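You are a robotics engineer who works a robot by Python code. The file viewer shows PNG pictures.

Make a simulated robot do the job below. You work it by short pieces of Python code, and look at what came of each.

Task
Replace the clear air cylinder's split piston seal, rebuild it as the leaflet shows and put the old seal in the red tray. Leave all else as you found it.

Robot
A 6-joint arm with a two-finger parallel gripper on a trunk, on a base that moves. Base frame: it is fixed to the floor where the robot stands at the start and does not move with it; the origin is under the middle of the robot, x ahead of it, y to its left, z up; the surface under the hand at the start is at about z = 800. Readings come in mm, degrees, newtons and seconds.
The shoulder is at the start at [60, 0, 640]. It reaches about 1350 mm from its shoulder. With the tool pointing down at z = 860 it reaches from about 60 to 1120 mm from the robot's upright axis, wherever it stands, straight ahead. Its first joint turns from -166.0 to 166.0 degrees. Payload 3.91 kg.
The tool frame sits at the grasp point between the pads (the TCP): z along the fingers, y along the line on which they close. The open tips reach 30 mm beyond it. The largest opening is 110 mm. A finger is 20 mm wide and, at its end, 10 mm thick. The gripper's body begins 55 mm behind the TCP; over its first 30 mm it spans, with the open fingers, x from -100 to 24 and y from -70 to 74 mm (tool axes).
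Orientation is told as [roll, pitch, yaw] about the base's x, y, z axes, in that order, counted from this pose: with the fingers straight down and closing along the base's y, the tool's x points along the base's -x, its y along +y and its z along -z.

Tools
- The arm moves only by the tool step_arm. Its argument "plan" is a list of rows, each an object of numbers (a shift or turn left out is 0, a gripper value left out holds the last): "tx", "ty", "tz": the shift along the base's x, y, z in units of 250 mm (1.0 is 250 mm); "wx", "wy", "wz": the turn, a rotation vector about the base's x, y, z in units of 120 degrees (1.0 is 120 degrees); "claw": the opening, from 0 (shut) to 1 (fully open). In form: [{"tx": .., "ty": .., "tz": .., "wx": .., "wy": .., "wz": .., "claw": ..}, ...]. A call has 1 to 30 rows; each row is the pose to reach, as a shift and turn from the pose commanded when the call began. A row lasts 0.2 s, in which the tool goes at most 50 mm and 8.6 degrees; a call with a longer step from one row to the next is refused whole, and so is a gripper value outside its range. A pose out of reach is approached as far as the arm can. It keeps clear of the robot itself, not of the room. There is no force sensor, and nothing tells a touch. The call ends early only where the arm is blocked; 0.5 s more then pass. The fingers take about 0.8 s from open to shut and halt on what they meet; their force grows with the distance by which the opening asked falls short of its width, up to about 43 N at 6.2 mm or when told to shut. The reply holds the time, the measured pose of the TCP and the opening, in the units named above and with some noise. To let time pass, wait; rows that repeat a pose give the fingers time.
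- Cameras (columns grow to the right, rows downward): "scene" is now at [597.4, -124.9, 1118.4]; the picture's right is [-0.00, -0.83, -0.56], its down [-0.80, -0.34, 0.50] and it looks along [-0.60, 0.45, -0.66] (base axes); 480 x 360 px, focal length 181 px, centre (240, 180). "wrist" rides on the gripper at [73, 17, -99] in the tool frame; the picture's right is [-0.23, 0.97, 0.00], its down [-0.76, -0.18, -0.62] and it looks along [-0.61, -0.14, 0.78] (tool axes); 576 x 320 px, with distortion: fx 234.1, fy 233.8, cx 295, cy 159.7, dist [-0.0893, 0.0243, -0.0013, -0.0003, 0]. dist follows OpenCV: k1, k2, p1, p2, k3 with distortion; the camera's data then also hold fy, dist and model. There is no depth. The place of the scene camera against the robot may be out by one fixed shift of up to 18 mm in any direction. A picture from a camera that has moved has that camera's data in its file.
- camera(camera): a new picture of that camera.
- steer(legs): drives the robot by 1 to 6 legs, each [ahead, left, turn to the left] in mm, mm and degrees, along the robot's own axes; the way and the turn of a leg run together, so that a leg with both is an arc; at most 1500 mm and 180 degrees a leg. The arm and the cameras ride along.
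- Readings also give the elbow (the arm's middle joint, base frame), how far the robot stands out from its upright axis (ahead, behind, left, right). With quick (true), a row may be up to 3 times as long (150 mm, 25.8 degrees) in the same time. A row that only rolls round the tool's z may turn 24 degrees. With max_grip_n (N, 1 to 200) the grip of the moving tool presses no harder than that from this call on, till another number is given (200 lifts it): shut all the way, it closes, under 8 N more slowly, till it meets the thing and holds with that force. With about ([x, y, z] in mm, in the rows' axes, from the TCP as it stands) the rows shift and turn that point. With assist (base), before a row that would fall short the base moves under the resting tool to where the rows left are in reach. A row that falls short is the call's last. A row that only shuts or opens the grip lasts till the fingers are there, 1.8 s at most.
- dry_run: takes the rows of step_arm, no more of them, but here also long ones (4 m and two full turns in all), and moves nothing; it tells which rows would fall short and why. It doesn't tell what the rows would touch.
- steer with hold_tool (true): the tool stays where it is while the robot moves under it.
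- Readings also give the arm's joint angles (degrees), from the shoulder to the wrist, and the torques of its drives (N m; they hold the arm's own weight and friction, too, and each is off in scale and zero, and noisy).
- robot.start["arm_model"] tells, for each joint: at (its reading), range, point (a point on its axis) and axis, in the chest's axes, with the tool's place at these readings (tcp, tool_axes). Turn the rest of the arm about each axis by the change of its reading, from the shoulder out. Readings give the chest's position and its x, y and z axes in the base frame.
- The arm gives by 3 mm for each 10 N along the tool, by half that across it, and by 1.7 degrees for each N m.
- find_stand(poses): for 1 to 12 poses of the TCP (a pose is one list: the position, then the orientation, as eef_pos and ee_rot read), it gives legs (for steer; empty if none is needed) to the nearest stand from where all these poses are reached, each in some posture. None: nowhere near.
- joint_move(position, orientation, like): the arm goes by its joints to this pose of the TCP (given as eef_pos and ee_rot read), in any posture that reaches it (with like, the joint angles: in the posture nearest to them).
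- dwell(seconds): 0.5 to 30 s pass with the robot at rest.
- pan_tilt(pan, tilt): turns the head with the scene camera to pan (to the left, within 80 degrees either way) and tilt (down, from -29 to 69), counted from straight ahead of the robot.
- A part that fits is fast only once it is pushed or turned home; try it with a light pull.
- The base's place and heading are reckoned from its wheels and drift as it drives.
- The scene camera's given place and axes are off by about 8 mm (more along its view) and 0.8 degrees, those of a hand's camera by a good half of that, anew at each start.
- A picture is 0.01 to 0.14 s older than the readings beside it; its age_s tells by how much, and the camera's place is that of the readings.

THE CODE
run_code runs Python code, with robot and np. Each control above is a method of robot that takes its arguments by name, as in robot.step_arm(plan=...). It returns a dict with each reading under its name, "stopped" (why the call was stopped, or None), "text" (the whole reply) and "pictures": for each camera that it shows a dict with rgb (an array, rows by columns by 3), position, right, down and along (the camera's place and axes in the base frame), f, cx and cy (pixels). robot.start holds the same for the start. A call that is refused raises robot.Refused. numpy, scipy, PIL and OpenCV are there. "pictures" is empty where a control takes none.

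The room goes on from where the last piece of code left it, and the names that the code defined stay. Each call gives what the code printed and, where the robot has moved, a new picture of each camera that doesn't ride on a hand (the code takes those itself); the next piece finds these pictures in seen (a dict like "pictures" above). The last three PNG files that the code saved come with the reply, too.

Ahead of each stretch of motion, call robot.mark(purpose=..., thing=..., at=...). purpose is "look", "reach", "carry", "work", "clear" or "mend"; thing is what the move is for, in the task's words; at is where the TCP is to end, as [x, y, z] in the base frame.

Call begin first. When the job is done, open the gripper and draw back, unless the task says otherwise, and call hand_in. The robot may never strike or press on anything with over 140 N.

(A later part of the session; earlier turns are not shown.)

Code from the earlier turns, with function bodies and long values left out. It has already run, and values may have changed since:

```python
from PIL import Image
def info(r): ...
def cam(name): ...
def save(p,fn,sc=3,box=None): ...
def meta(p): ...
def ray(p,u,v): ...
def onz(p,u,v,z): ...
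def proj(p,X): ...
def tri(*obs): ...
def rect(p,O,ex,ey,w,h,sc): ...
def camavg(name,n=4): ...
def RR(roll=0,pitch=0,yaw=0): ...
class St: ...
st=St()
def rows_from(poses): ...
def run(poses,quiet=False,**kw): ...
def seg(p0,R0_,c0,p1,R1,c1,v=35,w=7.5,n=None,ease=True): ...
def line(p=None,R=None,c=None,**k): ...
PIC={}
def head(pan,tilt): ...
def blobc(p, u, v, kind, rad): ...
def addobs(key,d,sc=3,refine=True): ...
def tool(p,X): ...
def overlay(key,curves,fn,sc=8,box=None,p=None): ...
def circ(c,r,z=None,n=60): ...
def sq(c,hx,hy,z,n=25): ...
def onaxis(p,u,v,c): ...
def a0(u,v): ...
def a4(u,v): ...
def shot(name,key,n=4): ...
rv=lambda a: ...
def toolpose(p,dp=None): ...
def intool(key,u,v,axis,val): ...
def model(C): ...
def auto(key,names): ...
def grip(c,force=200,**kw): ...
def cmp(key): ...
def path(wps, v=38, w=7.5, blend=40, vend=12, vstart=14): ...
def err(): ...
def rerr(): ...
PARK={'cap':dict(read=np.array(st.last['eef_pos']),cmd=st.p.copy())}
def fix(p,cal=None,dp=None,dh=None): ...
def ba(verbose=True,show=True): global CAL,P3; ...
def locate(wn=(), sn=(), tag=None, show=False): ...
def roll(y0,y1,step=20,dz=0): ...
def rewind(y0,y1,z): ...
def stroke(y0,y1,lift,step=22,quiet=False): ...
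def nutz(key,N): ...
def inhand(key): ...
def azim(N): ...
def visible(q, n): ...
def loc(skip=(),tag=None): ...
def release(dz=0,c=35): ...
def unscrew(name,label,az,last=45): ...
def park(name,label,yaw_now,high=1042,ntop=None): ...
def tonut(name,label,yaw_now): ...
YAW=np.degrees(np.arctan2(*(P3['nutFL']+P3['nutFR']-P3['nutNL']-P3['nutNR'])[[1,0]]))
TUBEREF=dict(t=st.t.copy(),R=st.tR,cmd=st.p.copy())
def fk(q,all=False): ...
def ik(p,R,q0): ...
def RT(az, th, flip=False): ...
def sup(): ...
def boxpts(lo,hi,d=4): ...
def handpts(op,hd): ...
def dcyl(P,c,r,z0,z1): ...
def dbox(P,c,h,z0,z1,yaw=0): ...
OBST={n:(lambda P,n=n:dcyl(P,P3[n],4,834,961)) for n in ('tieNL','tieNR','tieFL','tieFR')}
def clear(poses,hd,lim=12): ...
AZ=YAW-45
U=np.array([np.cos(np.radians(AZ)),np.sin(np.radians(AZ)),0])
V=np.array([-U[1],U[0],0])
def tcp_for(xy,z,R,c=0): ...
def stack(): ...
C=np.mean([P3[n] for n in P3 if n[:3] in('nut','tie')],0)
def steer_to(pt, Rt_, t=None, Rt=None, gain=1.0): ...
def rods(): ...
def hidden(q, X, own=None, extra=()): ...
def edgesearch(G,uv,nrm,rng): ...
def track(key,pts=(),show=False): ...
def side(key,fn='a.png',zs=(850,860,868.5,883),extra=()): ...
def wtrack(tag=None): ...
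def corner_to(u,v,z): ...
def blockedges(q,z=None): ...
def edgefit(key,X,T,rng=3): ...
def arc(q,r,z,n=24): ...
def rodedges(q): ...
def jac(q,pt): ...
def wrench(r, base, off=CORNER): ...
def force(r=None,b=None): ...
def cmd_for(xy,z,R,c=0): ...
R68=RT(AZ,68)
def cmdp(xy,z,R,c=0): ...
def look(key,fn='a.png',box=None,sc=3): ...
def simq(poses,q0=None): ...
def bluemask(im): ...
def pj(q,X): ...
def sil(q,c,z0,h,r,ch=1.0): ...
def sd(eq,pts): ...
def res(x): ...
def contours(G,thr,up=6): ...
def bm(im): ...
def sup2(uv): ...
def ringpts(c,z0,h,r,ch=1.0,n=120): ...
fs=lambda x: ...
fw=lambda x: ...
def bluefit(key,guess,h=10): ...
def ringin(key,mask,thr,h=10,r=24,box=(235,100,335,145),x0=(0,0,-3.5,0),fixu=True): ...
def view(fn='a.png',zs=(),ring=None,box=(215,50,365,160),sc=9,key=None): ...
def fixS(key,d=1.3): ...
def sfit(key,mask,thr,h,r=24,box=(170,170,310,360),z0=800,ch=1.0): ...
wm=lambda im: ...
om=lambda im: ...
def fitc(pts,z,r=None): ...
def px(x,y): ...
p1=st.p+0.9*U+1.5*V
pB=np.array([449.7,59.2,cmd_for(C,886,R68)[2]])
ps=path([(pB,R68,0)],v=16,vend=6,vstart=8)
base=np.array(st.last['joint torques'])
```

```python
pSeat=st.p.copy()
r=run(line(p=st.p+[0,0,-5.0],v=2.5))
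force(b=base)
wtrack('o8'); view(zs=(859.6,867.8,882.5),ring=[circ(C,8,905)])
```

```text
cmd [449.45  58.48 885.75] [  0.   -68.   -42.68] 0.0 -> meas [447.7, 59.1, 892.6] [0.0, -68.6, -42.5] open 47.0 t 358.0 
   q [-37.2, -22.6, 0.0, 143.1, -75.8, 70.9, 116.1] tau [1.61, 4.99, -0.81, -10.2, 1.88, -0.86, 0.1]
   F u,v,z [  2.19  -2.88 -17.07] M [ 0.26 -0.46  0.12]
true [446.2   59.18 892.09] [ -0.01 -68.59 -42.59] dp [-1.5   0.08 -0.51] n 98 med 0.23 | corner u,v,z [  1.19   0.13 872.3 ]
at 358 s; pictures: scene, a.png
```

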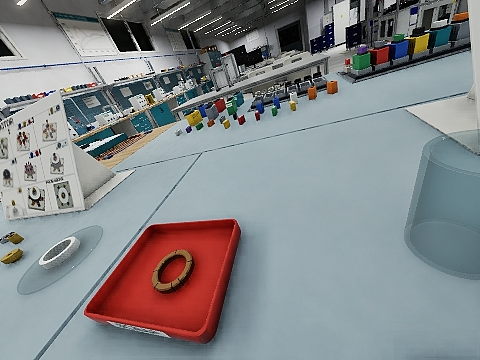

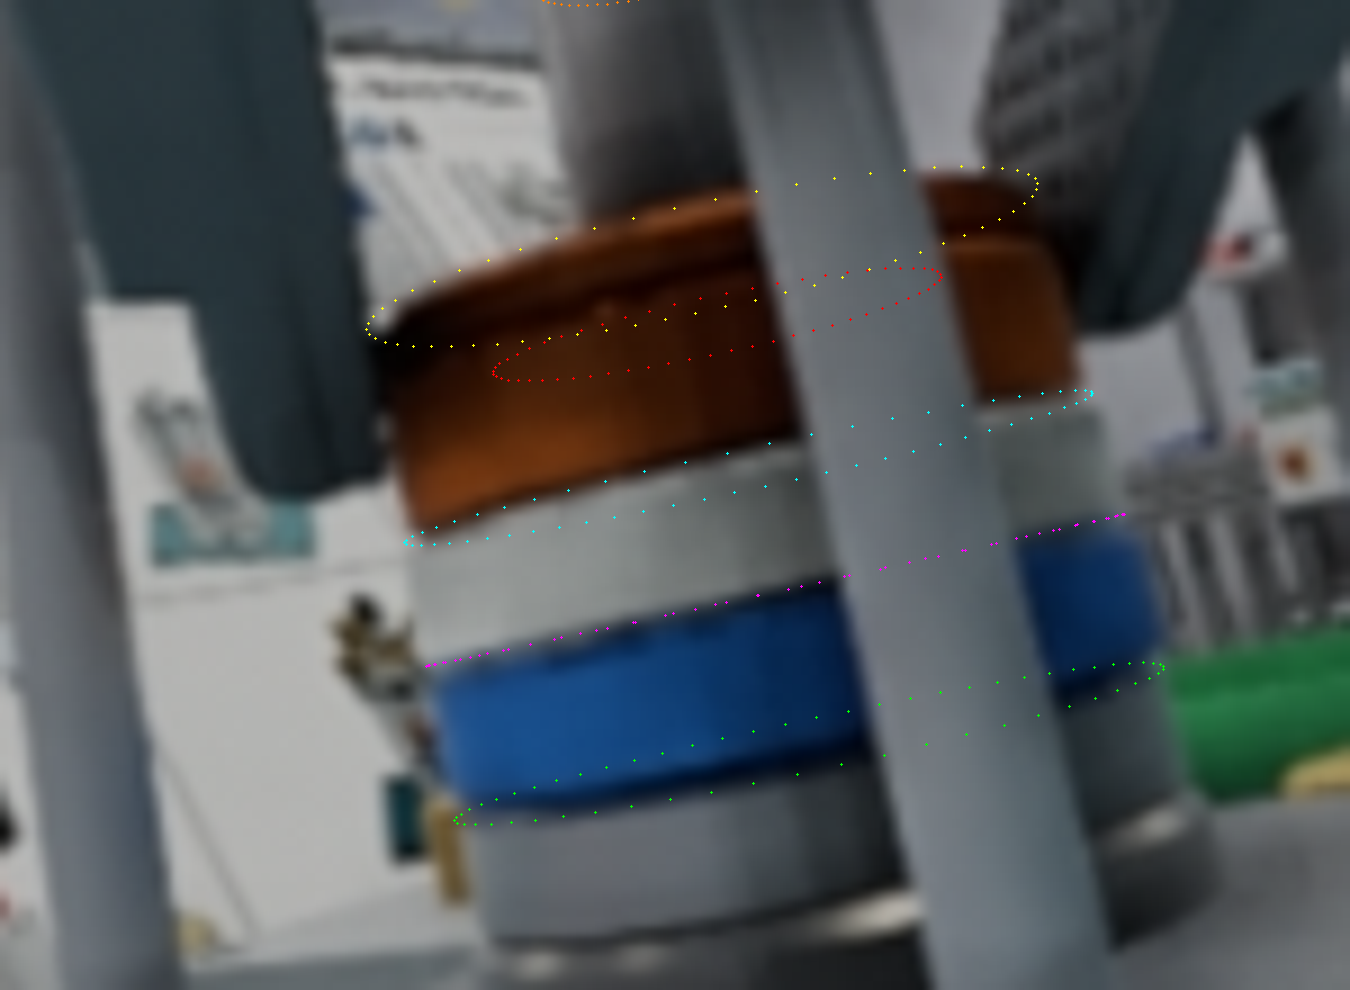

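```python
r=run(line(p=st.p+[0,0,-4.0],v=2.5),quiet=True)
force(b=base)
wtrack('o9'); view('b.png',zs=(859.6,867.8,882.5),box=(215,25,365,150),sc=8)
r=run(line(p=pSeat+[0,0,4.0],v=4))
force(b=base)
wtrack('o10'); view(zs=(842.8,859.6,867.8,882.5),box=(215,25,365,150),sc=8)
```

```text
F u,v,z [ -3.4   -4.04 -28.48] M [ 0.14 -0.57 -0.17]
true [446.01  59.23 891.67] [  0.58 -69.25 -43.09] dp [-1.49  0.13 -0.53] n 96 med 0.26 | corner u,v,z [  1.24   0.13 872.16]
cmd [449.45  58.48 894.75] [  0.   -68.   -42.68] 0.0 -> meas [447.3, 57.4, 895.8] [-0.3, -67.7, -42.4] open 47.0 t 360.1 
   q [-37.1, -23.0, 0.0, 142.6, -74.8, 70.7, 114.9] tau [1.15, -1.45, -1.1, -21.01, -1.4, 0.68, 0.12]
   F u,v,z [ 1.1  -1.64  2.44] M [ 0.22 -0.19 -0.02]
true [446.54  58.73 895.43] [ -0.24 -67.75 -42.48] dp [-0.76  1.33 -0.37] n 99 med 0.24 | corner u,v,z [  1.44  -0.05 875.27]
at 360 s; pictures: scene, b.png, a.png
```

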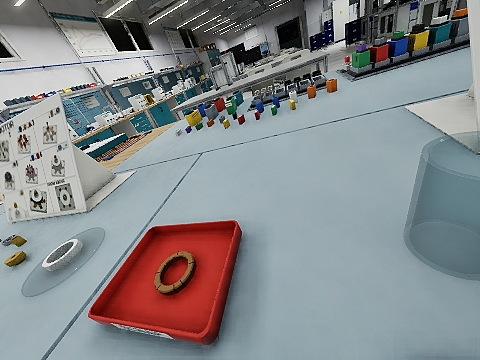

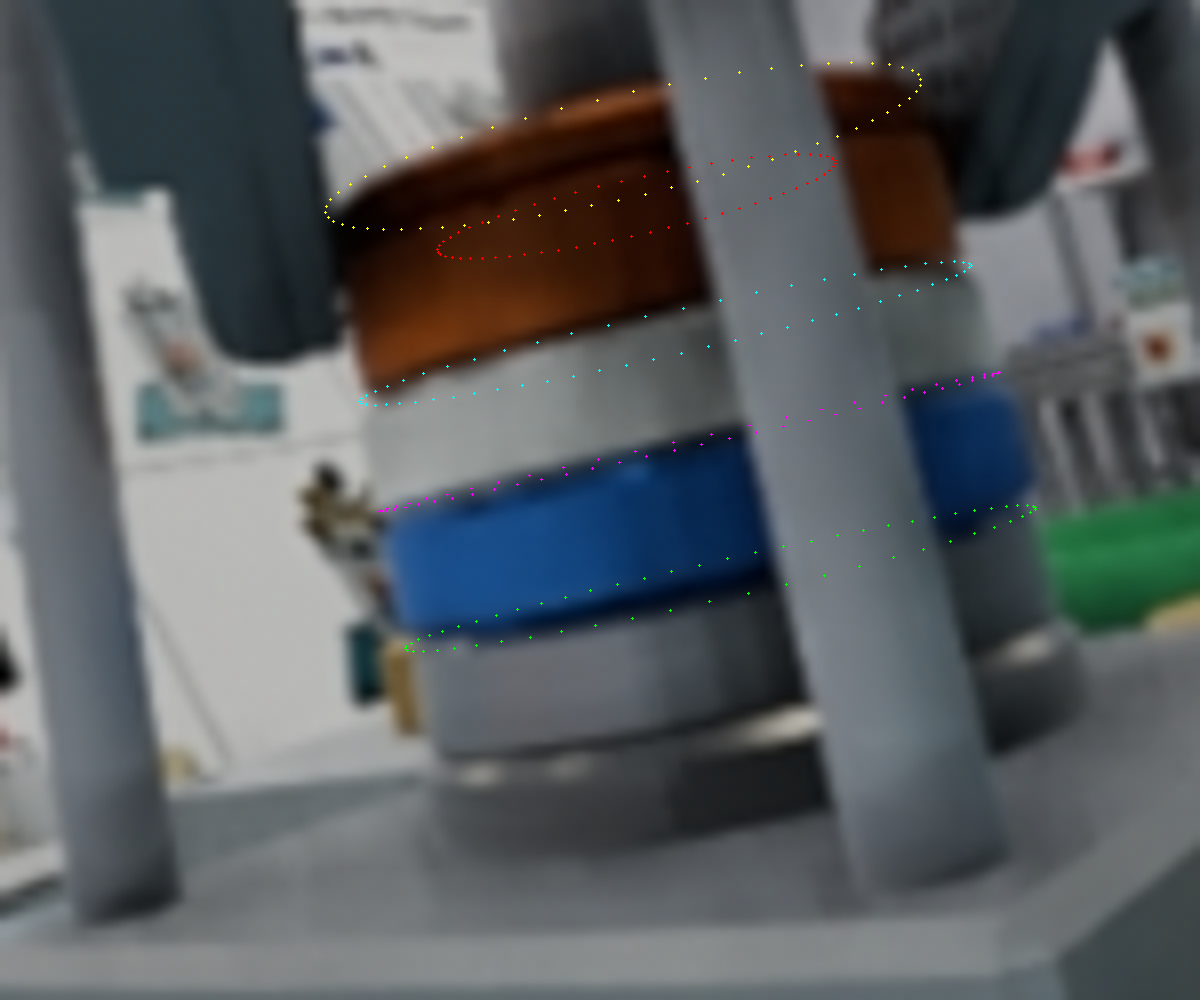

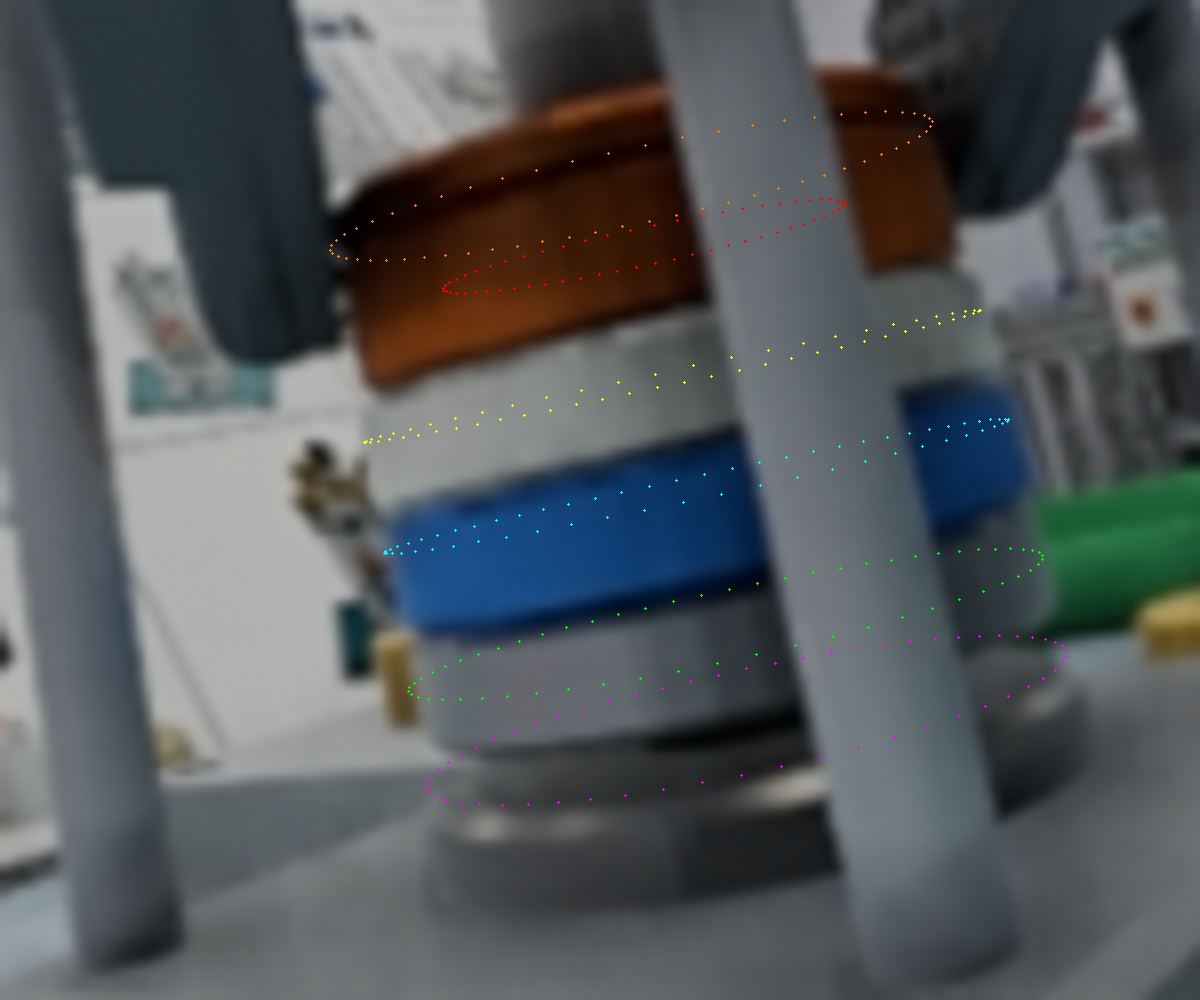

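```python
r=run(line(p=pSeat+[0,0,-0.5],v=3),quiet=True)
force(b=base)
robot.mark(purpose='clear',thing='orange piston cap',at=(st.p-72*U+[0,0,30]).round(1).tolist())
release(0,54); HELD=False
wtrack('o11'); view(zs=(842.8,859.6,867.8,882.5),box=(215,25,365,150),sc=8)
Rt0=RR(yaw=YAW)
pT=PARK['tube']['cmd'].copy()
wps=[(st.p-75*U+[0,0,30],R68,55),
     (np.array([405,100,1035.]),RT(AZ+14,46),60),
     (np.array([560,85,1050.]),RT(-5,10),70),
     (pT+[0,0,75],Rt0,72),(pT+[0,0,42],Rt0,72)]
ps=path(wps,v=36,w=7.5,blend=[22,60,50,15],vstart=8)
Q=simq(ps); print(len(ps),np.abs(np.diff(Q,axis=0)).max(0),Q[-1],Q[:,3].max())
print(clear(ps,(60,20),25))
```

```text
F u,v,z [ 0.37 -2.51 -0.58] M [-0.03  0.06  0.01]
true [446.28  58.16 890.93] [  0.29 -68.16 -42.85] dp [-1.12  0.46  0.13] n 89 med 0.21 | corner u,v,z [  1.79  -0.52 870.95]
19 [ 5.83  4.01  0.    4.18  8.74  4.24 12.19] [ -7.55  -2.76   0.   106.23   0.05  76.66   5.21] 142.8308129602461
{('finger', 'tieNL'): 21.3, ('finger', 'tieNR'): 7.0, ('finger', 'tieFL'): 3.6, ('finger', 'rod'): 17.3, ('body', 'tieNL'): 12.0}
at 361 s; pictures: scene, a.png
```

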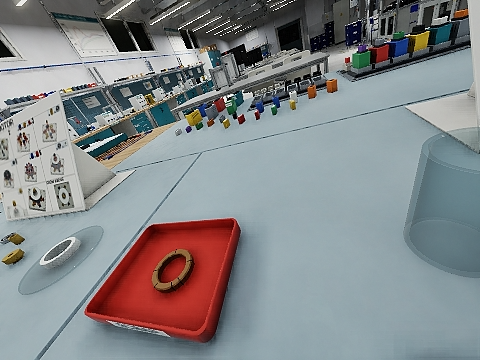

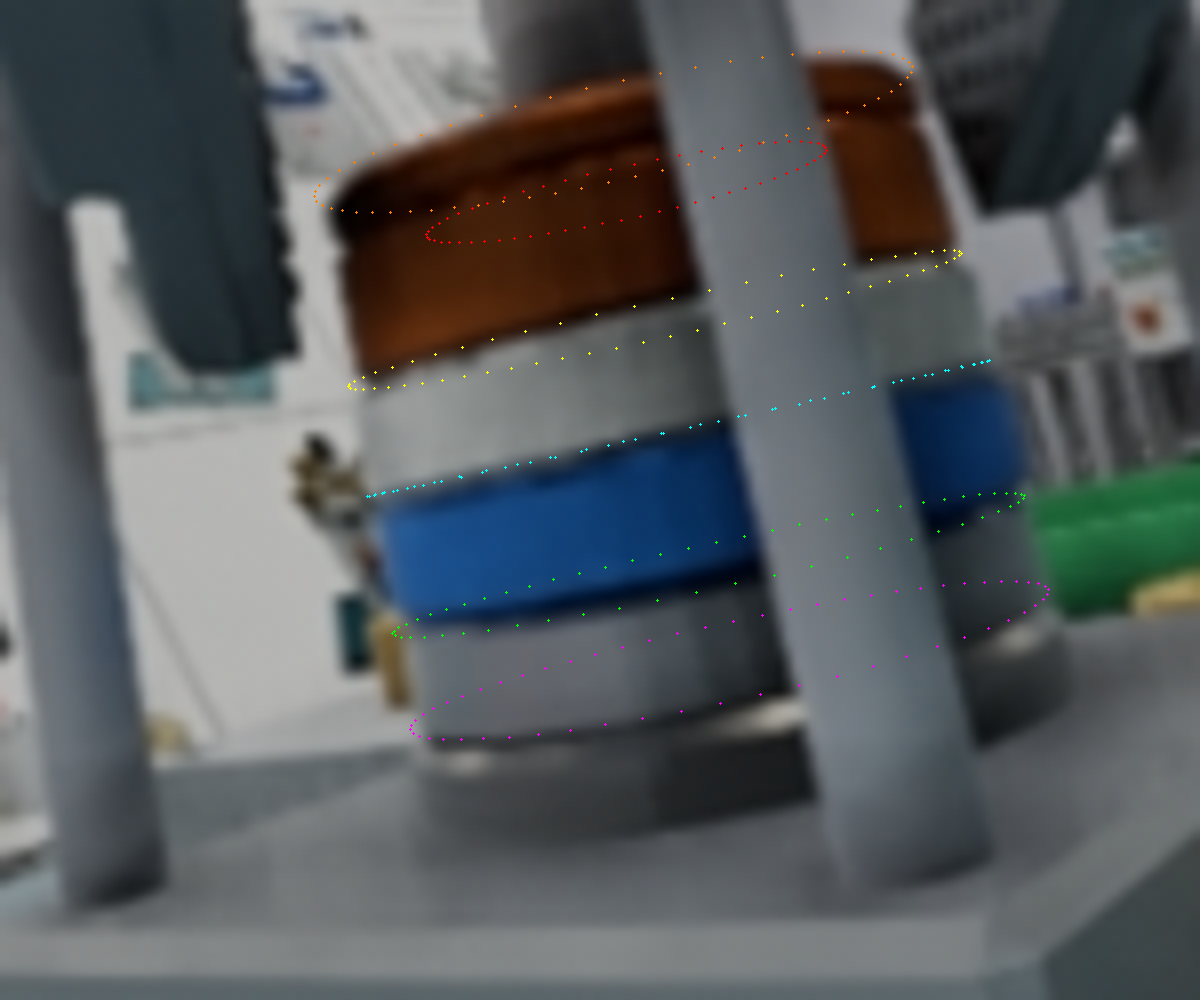

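```python
robot.mark(purpose='reach',thing='clear tube',at=pT.round(1).tolist())
r=run(ps)
head(0,22)
base=np.array(st.last['joint torques'])
try: loc(tag='t0')
except Exception as e: print('loc',e); shot('wrist','W_t0'); shot('scene','S_t0')
print([k for k in PIC if 'tube' in k.lower()])
Tc=np.array([613.5,74.5,0])
cur=[circ(Tc,28,891.5),circ(Tc,25,891.5),circ(Tc,28,800)]
overlay('W_t0',cur,'a.png',3); overlay('S_t0',cur,'b.png',3)
```

```text
cmd [615.  75. 948.] [0.   0.   2.32] 72 -> meas [614.3, 74.5, 948.8] [-0.2, 0.2, 2.1] open 71.9 t 365.7 
   q [-7.7, -3.1, 0.0, 106.2, -0.1, 77.0, 5.5] tau [0.0, -22.73, -0.89, -20.35, 0.22, -0.36, 0.18]
true [613.94  74.62 949.34] [-0.22  0.22  2.14] dp [-0.26 -0.18  0.54] [('SholeFR', 0.1), ('SholeNL', 0.3), ('SholeFL', 0.2)]
['W_tubegrip', 'S_tubegrip']
at 367 s; pictures: scene, a.png, b.png
```

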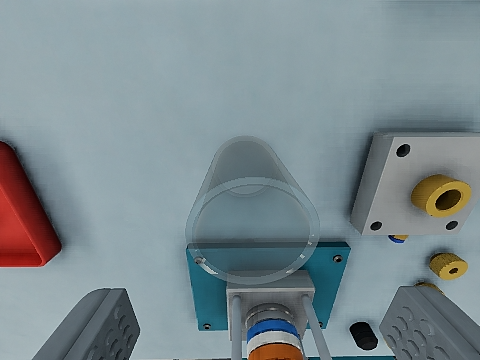

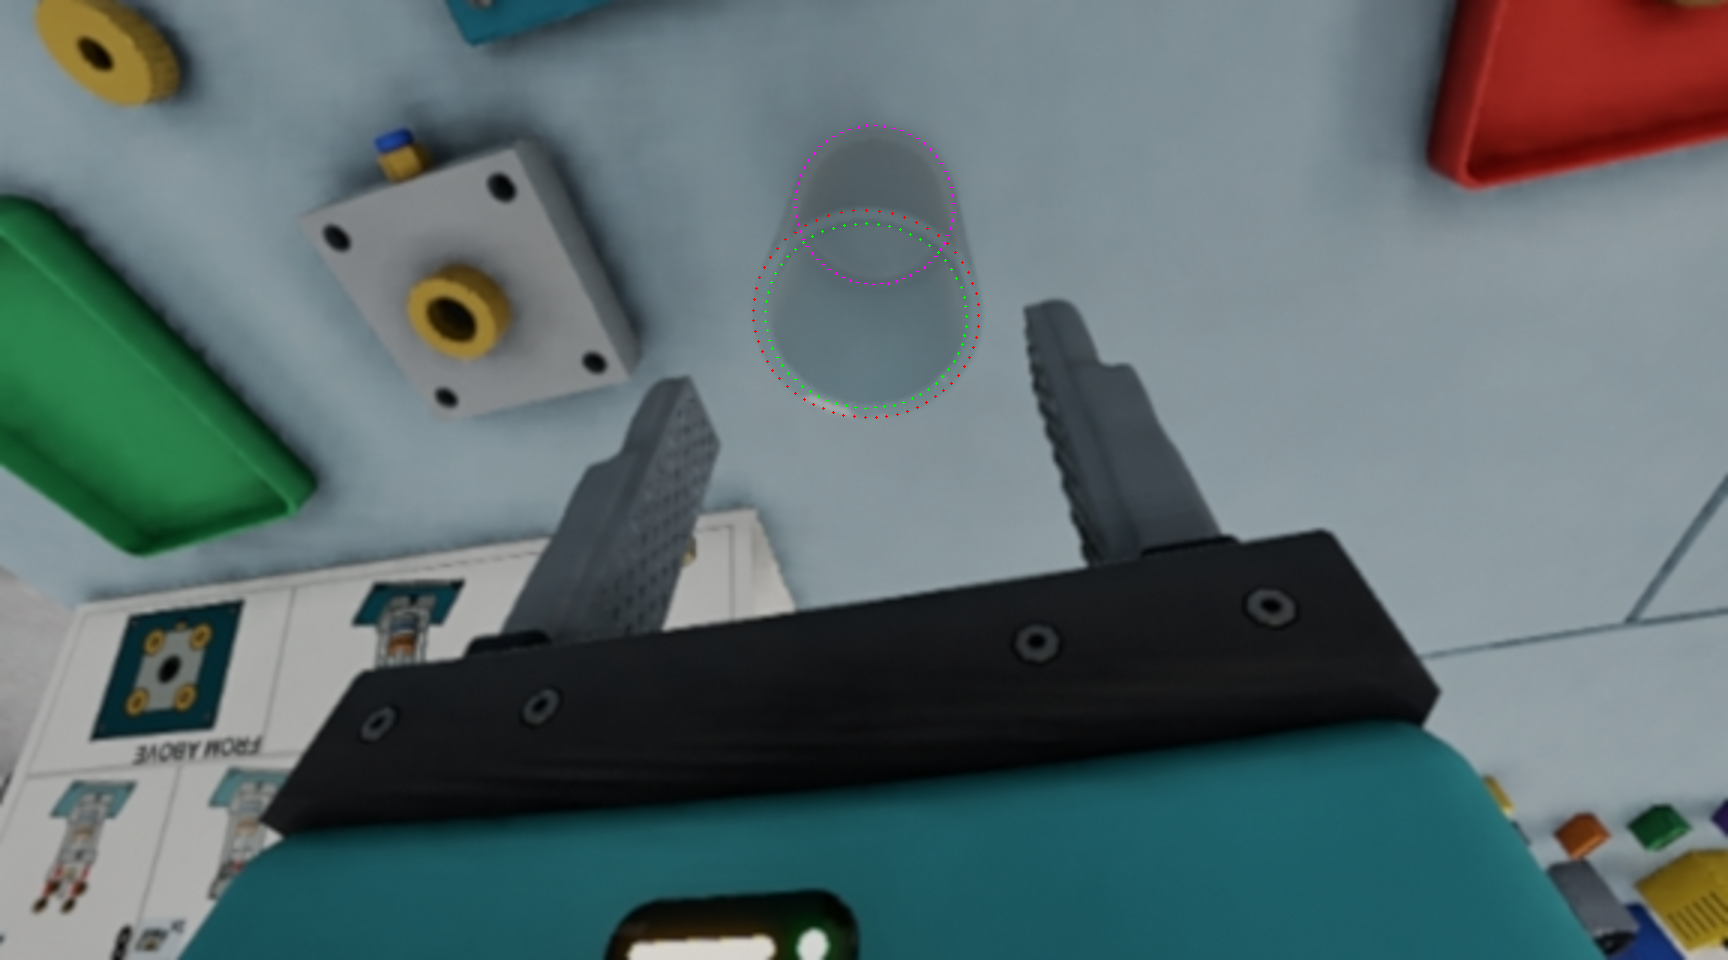

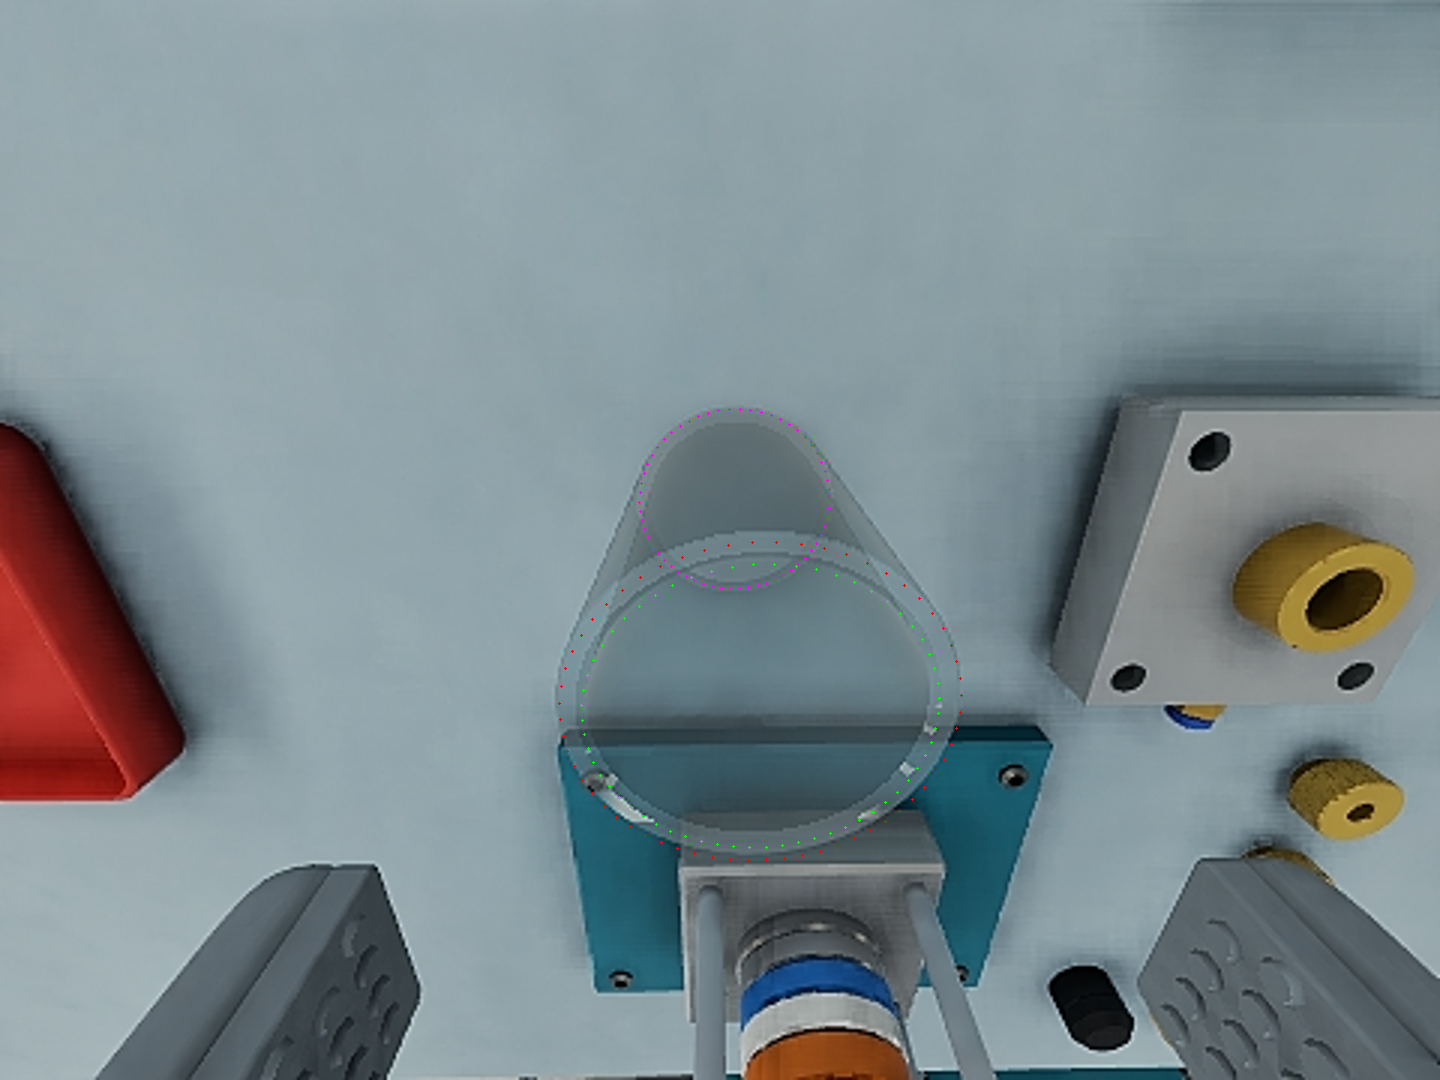

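```python
r=run(line(p=st.p+np.array([0.2,-0.1,-41.6]),c=66,v=20))
try: loc(tag='t1')
except Exception as e: print('loc',e); shot('wrist','W_t1'); shot('scene','S_t1')
overlay('W_t1',cur,'a.png',6,(200,20,390,170)); overlay('S_t1',cur,'b.png',4,(100,130,400,360))
```

```text
cmd [615.2  74.9 906.4] [0.   0.   2.32] 66.0 -> meas [614.3, 73.8, 907.7] [-0.1, 0.0, 2.1] open 65.9 t 368.6 
   q [-7.7, -2.6, 0.0, 110.0, -0.2, 72.4, 5.6] tau [-0.91, -21.98, -0.89, -20.52, 0.18, -0.28, 0.15]
true [613.37  73.12 909.63] [-0.11  0.05  2.13] dp [-0.93 -0.68  1.93] [('SholeFL', 0.2)]
at 369 s; pictures: scene, a.png, b.png
```

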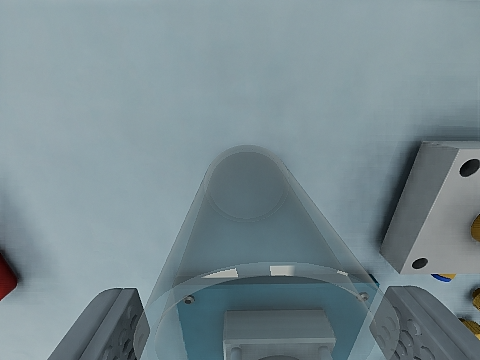

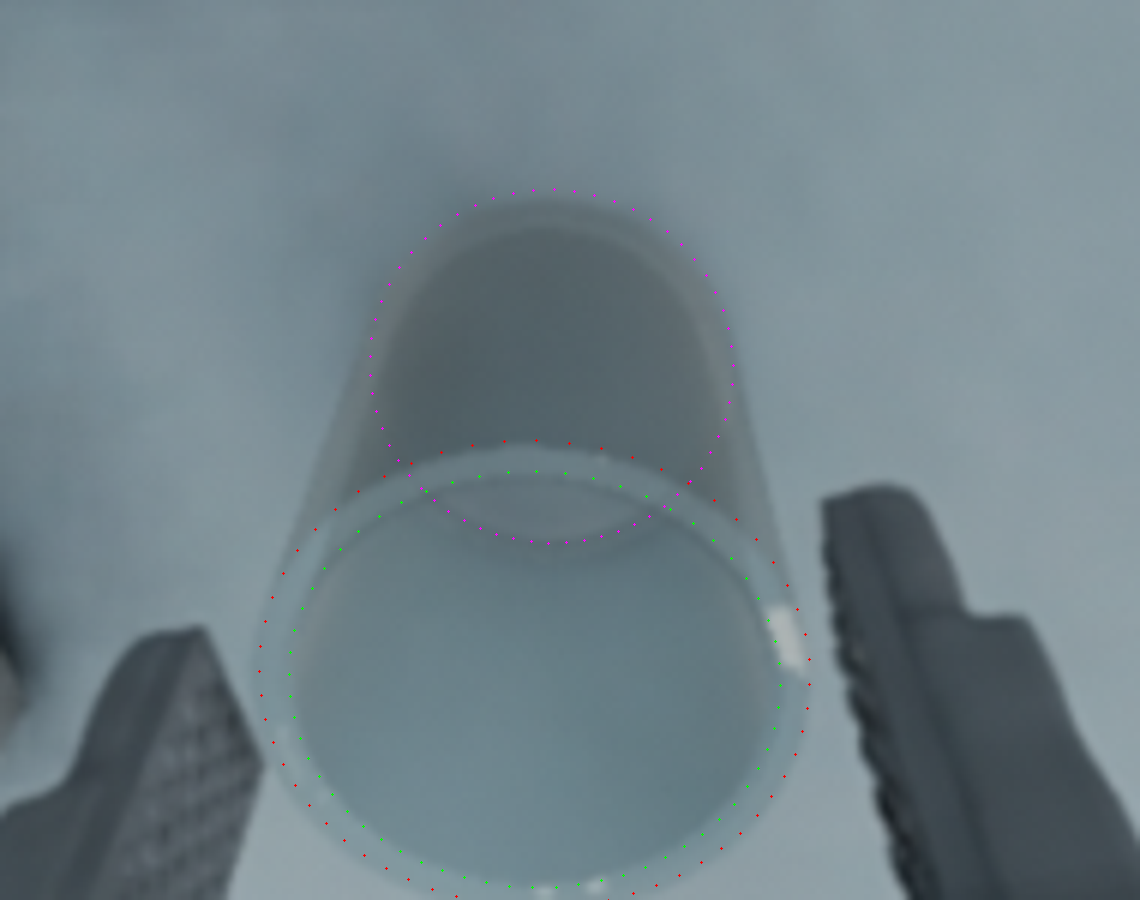

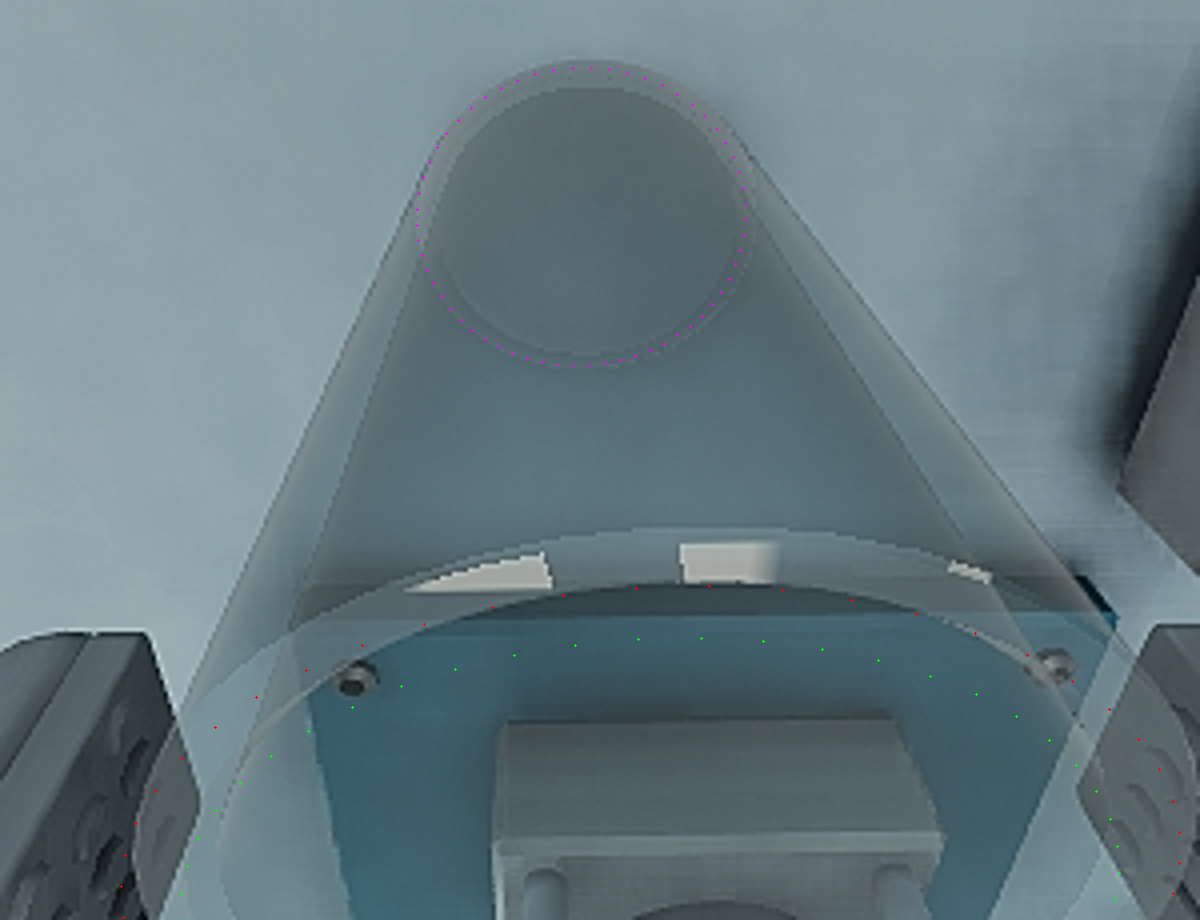

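```python
grip(0,35)
shot('wrist','W_t2'); shot('scene','S_t2')
def pair(k1,k2,box,sc,fn):
    ims=[Image.fromarray(PIC[k]['rgb'].astype(np.uint8)).crop(box).resize(((box[2]-box[0])*sc,(box[3]-box[1])*sc),Image.BICUBIC) for k in(k1,k2)]
    im=Image.new('RGB',(ims[0].width*2,ims[0].height)); im.paste(ims[0],(0,0)); im.paste(ims[1],(ims[0].width,0)); im.save(fn)
pair('W_tubegrip','W_t2',(220,30,360,190),6,'a.png')
pair('S_tubegrip','S_t2',(110,130,400,360),3,'b.png')
print(PIC['S_tubegrip']['head'],TUBEREF)
```

```text
cmd [615.2  74.9 906.4] [0.   0.   2.32] 0 -> meas [614.4, 73.5, 907.6] [-0.1, 0.1, 2.1] open 57.3 t 369.4 
   q [-7.7, -2.6, 0.0, 110.0, -0.1, 72.5, 5.6] tau [0.44, -23.42, -0.85, -19.87, 0.05, -0.34, 0.13]
(0.0, 22.0) {'t': array([463.51,  43.54, 941.41]), 'R': Rotation.from_matrix(array([[ 1.  , -0.04,  0.  ],
                            [ 0.04,  1.  ,  0.  ],
                            [-0.  , -0.  ,  1.  ]])), 'cmd': array([464.64,  44.27, 939.33])}
at 369 s; pictures: scene, a.png, b.png
```

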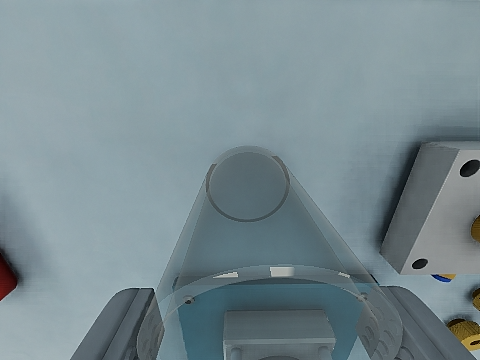

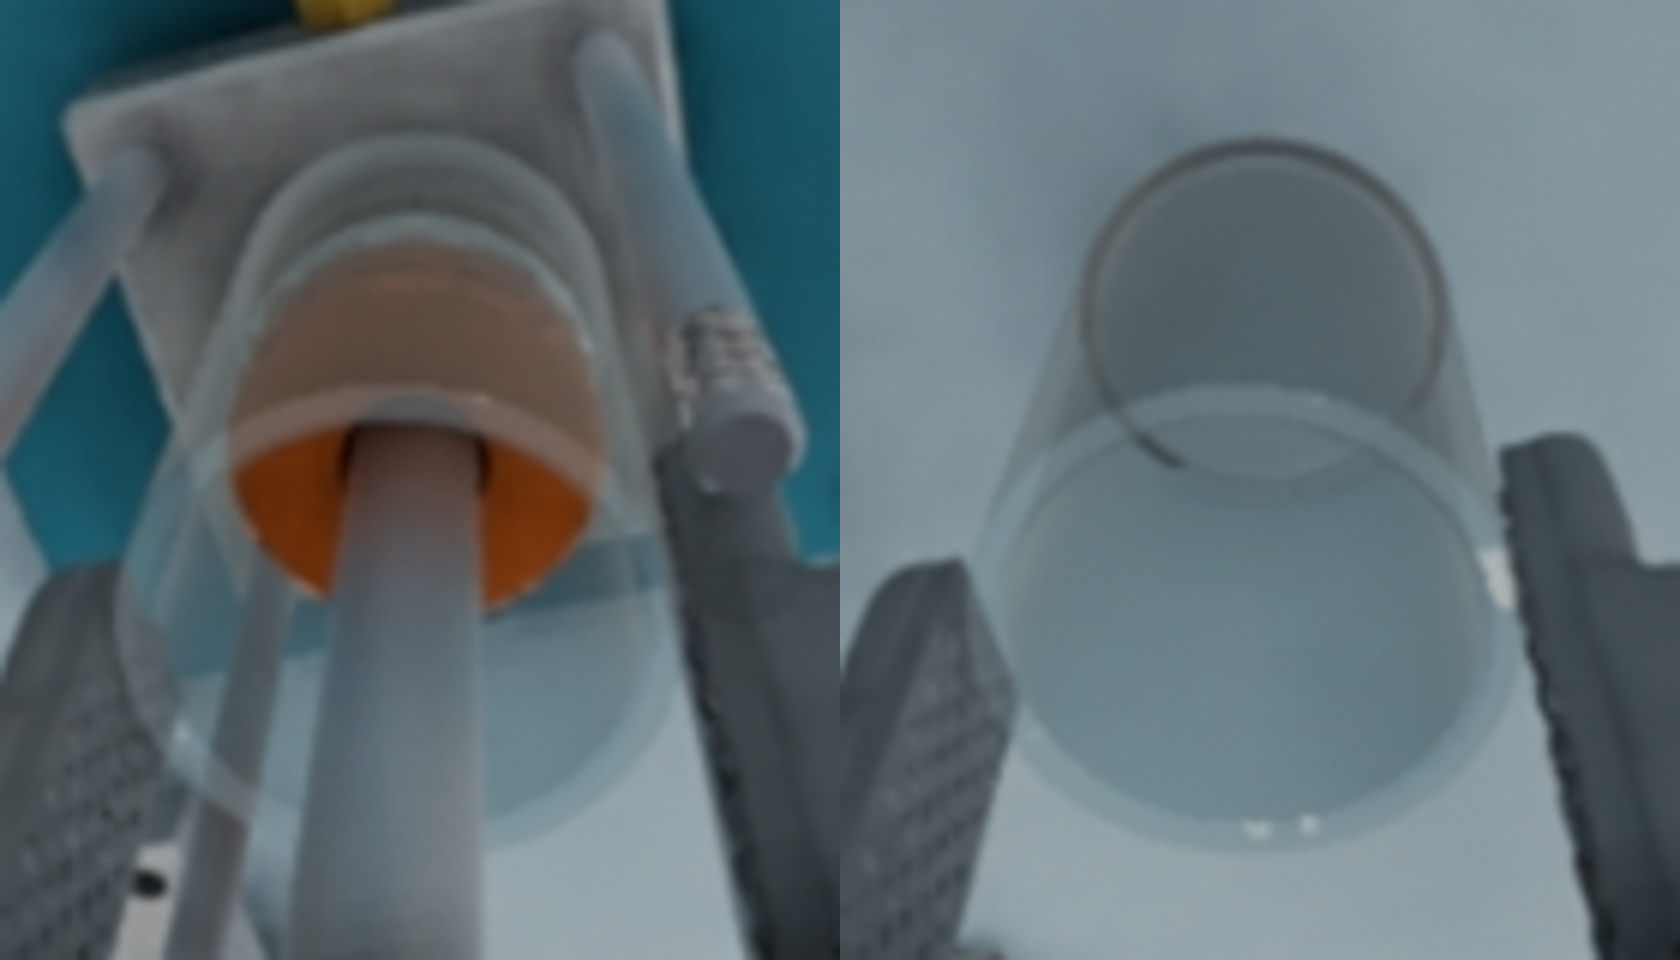

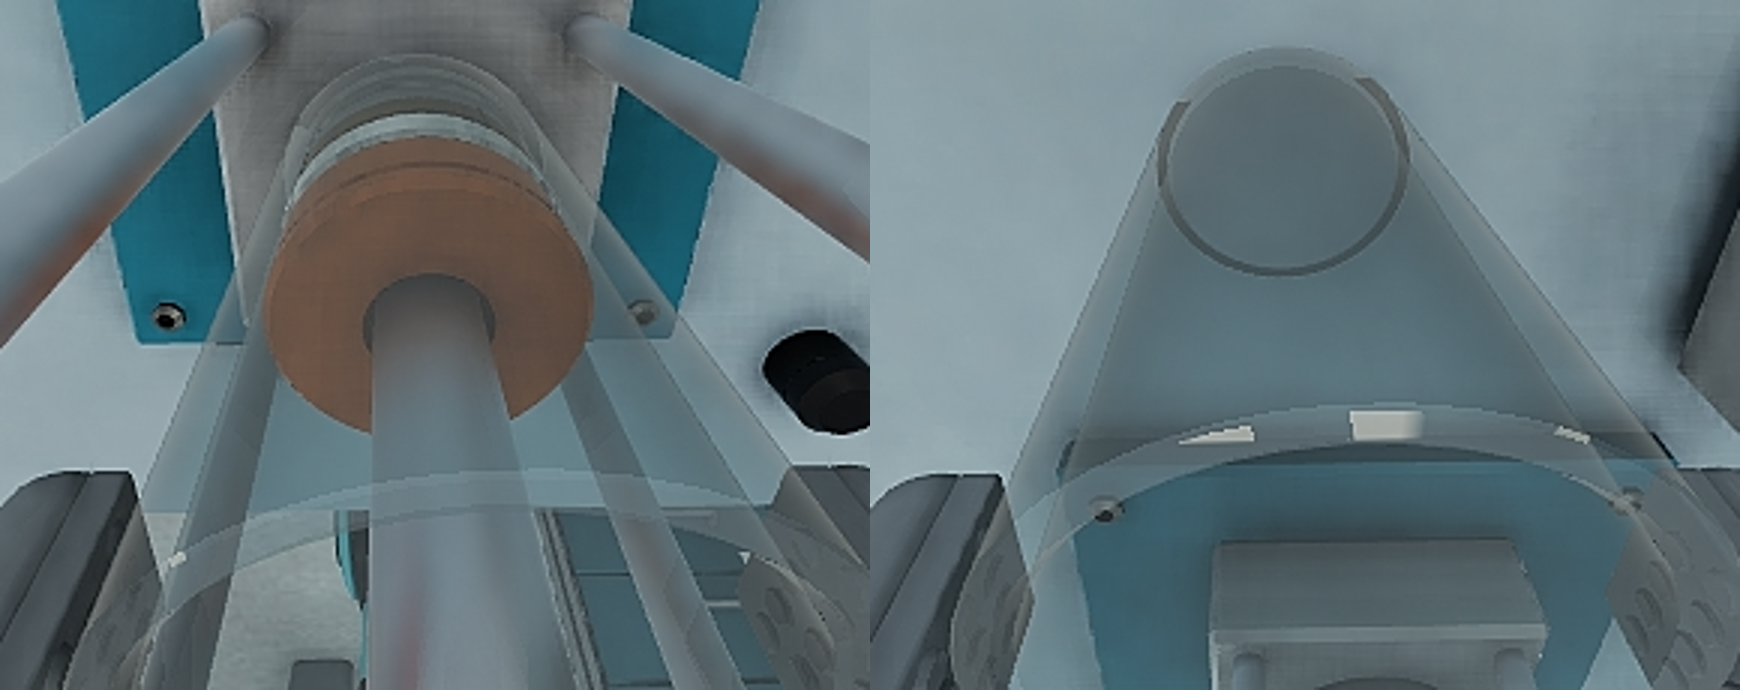

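```python
OBST.pop('tube')
pS=np.array([464.64-1.4,44.27-0.3,941.5])
wps=[(np.array([612,74.5,1000.]),Rt0,0),(np.array([565,64,1128.]),Rt0,0),(np.r_[pS[:2],1130],Rt0,0),(np.r_[pS[:2],996.5],Rt0,0)]
ps=path(wps,v=36,blend=[40,35,16],vend=8)
print(np.round([[p[0]-463.3,p[1]-43.3,p[2]-110] for p,R,c in ps],0))
assert all(p[2]-110>1003 for p,R,c in ps if 6<p[0]-463.3<50) and all(p[2]-110>972 for p,R,c in ps if 6<p[0]-463.3<80)
robot.mark(purpose='carry',thing='clear tube',at=pS.round(1).tolist())
r=run(ps)
base=np.array(st.last['joint torques'])
loc(tag='t3')
def tubec(key,dx=1.4,dy=0.3,L=110):
    t,Rt=toolpose(PIC[key]); b=t+Rt.apply([dx,dy,-L]); print('tube bottom - C',(b-np.r_[C[:2],0]).round(2)); return [circ(b,28.6),circ(b,25.6)]
cur=tubec('W_t3')+[circ(C,22.5,882.5),circ(C,8,882.5)]
overlay('W_t3',cur,'a.png',11,(240,35,340,125)); overlay('S_t3',cur,'b.png',9,(190,130,310,240))
```

```text
[[ 151.   32.  809.]
 [ 151.   31.  830.]
 [ 150.   31.  859.]
 [ 145.   30.  894.]
 [ 135.   28.  927.]
 [ 123.   25.  960.]
 [ 111.   23.  993.]
 [  90.   18. 1014.]
 [  59.   12. 1019.]
 [  24.    5. 1020.]
 [   0.    1. 1009.]
 [  -0.    1.  975.]
 [  -0.    1.  946.]
 [  -0.    1.  923.]
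 [  -0.    1.  905.]
 [  -0.    1.  893.]
 [  -0.    1.  886.]]
cmd [463.24  43.97 996.5 ] [0.   0.   2.32] 0 -> meas [462.0, 42.8, 997.8] [-0.1, 0.0, 2.1] open 57.0 t 373.4 
   q [-6.1, -18.7, 0.0, 114.8, -0.2, 83.9, 4.0] tau [0.15, -7.07, -0.74, -20.94, 0.11, -0.38, 0.26]
true [462.17  41.97 997.9 ] [-0.14 -0.01  2.08] dp [ 0.17 -0.83  0.1 ] [('WholeNR', 0.1), ('WholeFR', 0.8), ('SholeFR', 0.1), ('SholeNL', 0.1), ('SholeFL', 0.1)]
tube bottom - C [  0.33  -1.28 887.9 ]
at 373 s; pictures: scene, a.png, b.png
```

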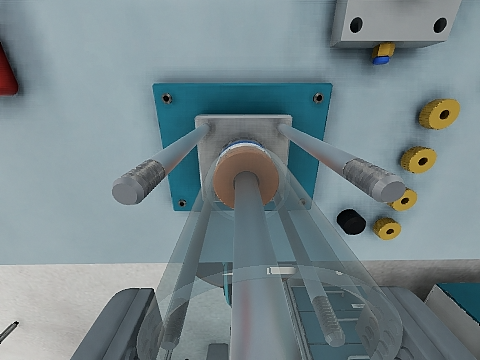

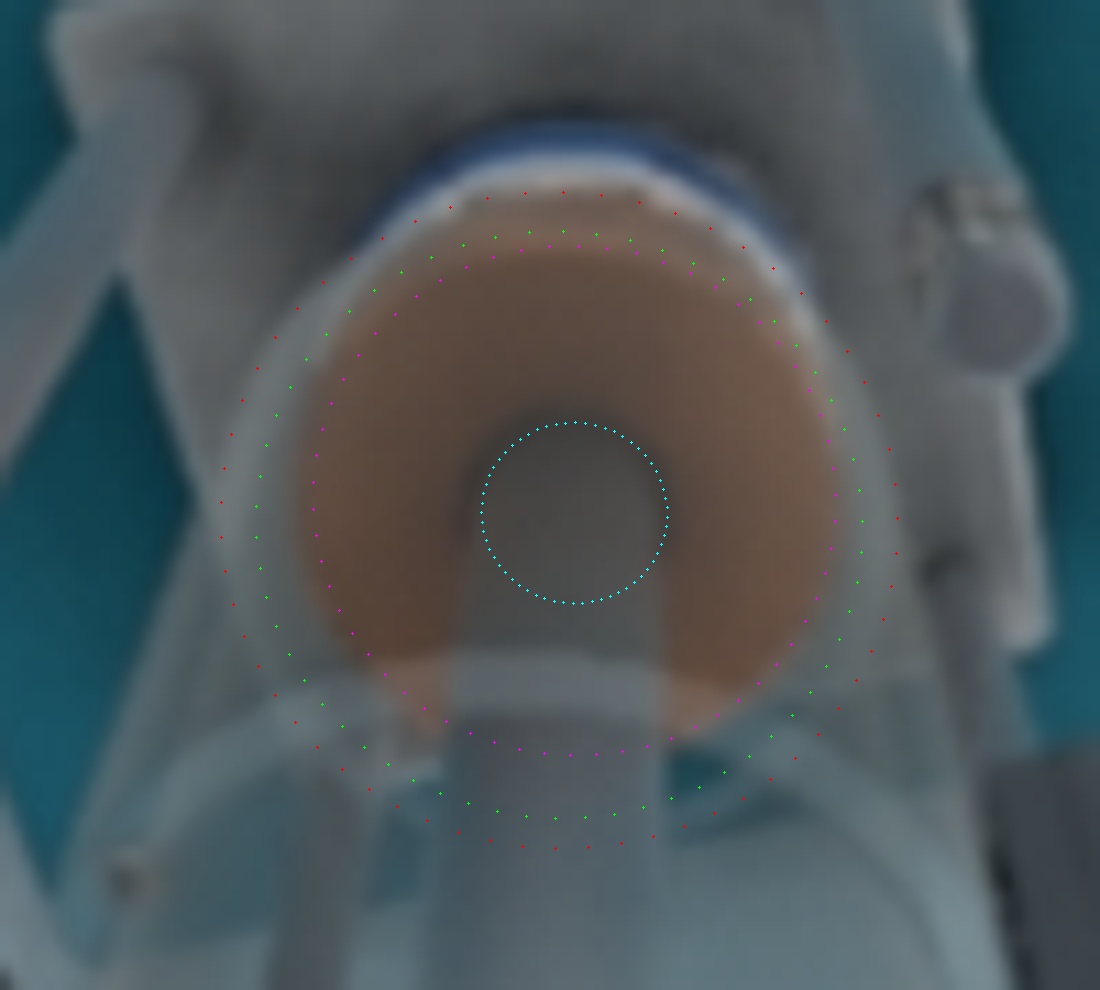

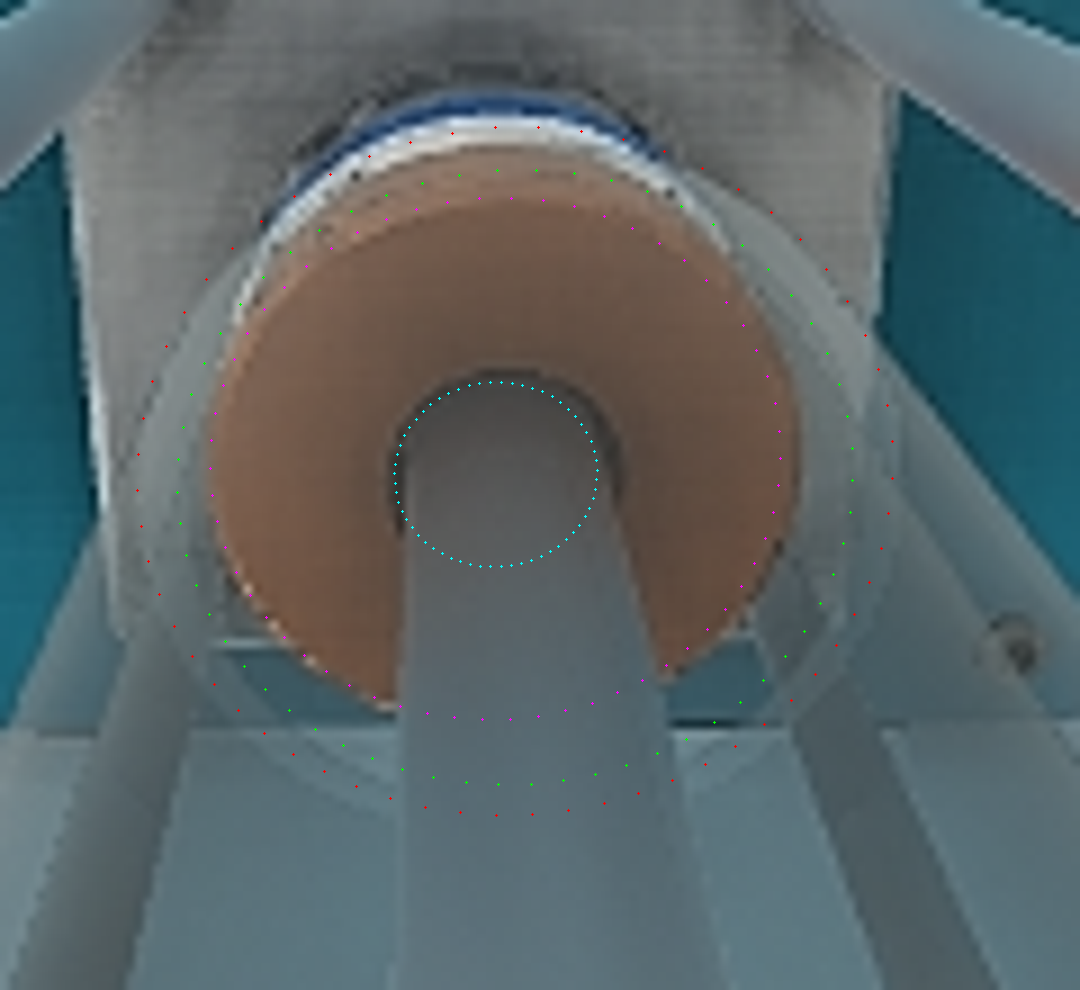

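```python
def fz(b=None):
    w=wrench(st.last,base if b is None else b); return w
def ok(lim=8):
    w=np.array(fz()).ravel(); print('   F',w[:3].round(1),'cmd z',st.p[2].round(1),'read',st.last['eef_pos']); return abs(w[2])<lim
p1=st.p+np.array([-0.3,0.9,-1.5])
r=run([(p1,Rt0,0)]+seg(p1,Rt0,0,p1+[0,0,-11],Rt0,0,v=6),quiet=True)
if ok():
    r=run(line(p=st.p+[0,0,-20],v=8),quiet=True)
    ok()
loc(tag='t4')
cur=tubec('W_t4')+[circ(C,22.5,882.5),circ(C,8,882.5)]
overlay('W_t4',cur,'a.png',10,(235,35,345,135)); overlay('S_t4',cur,'b.png',8,(185,130,315,255))
```

```text
F [-0.7  0.2 -0.9] cmd z 984.0 read [461.9, 43.3, 985.5]
   F [ 2.  -1.8  2.6] cmd z 964.0 read [463.0, 45.3, 966.4]
true [462.19  43.17 966.62] [-0.07  0.03  2.1 ] dp [-0.81 -2.13  0.22] [('WholeNR', 0.2), ('SholeFR', 0.1), ('SholeNL', 0.1), ('SholeFL', 0.2)]
tube bottom - C [  0.28   0.04 856.62]
at 376 s; pictures: scene, a.png, b.png
```

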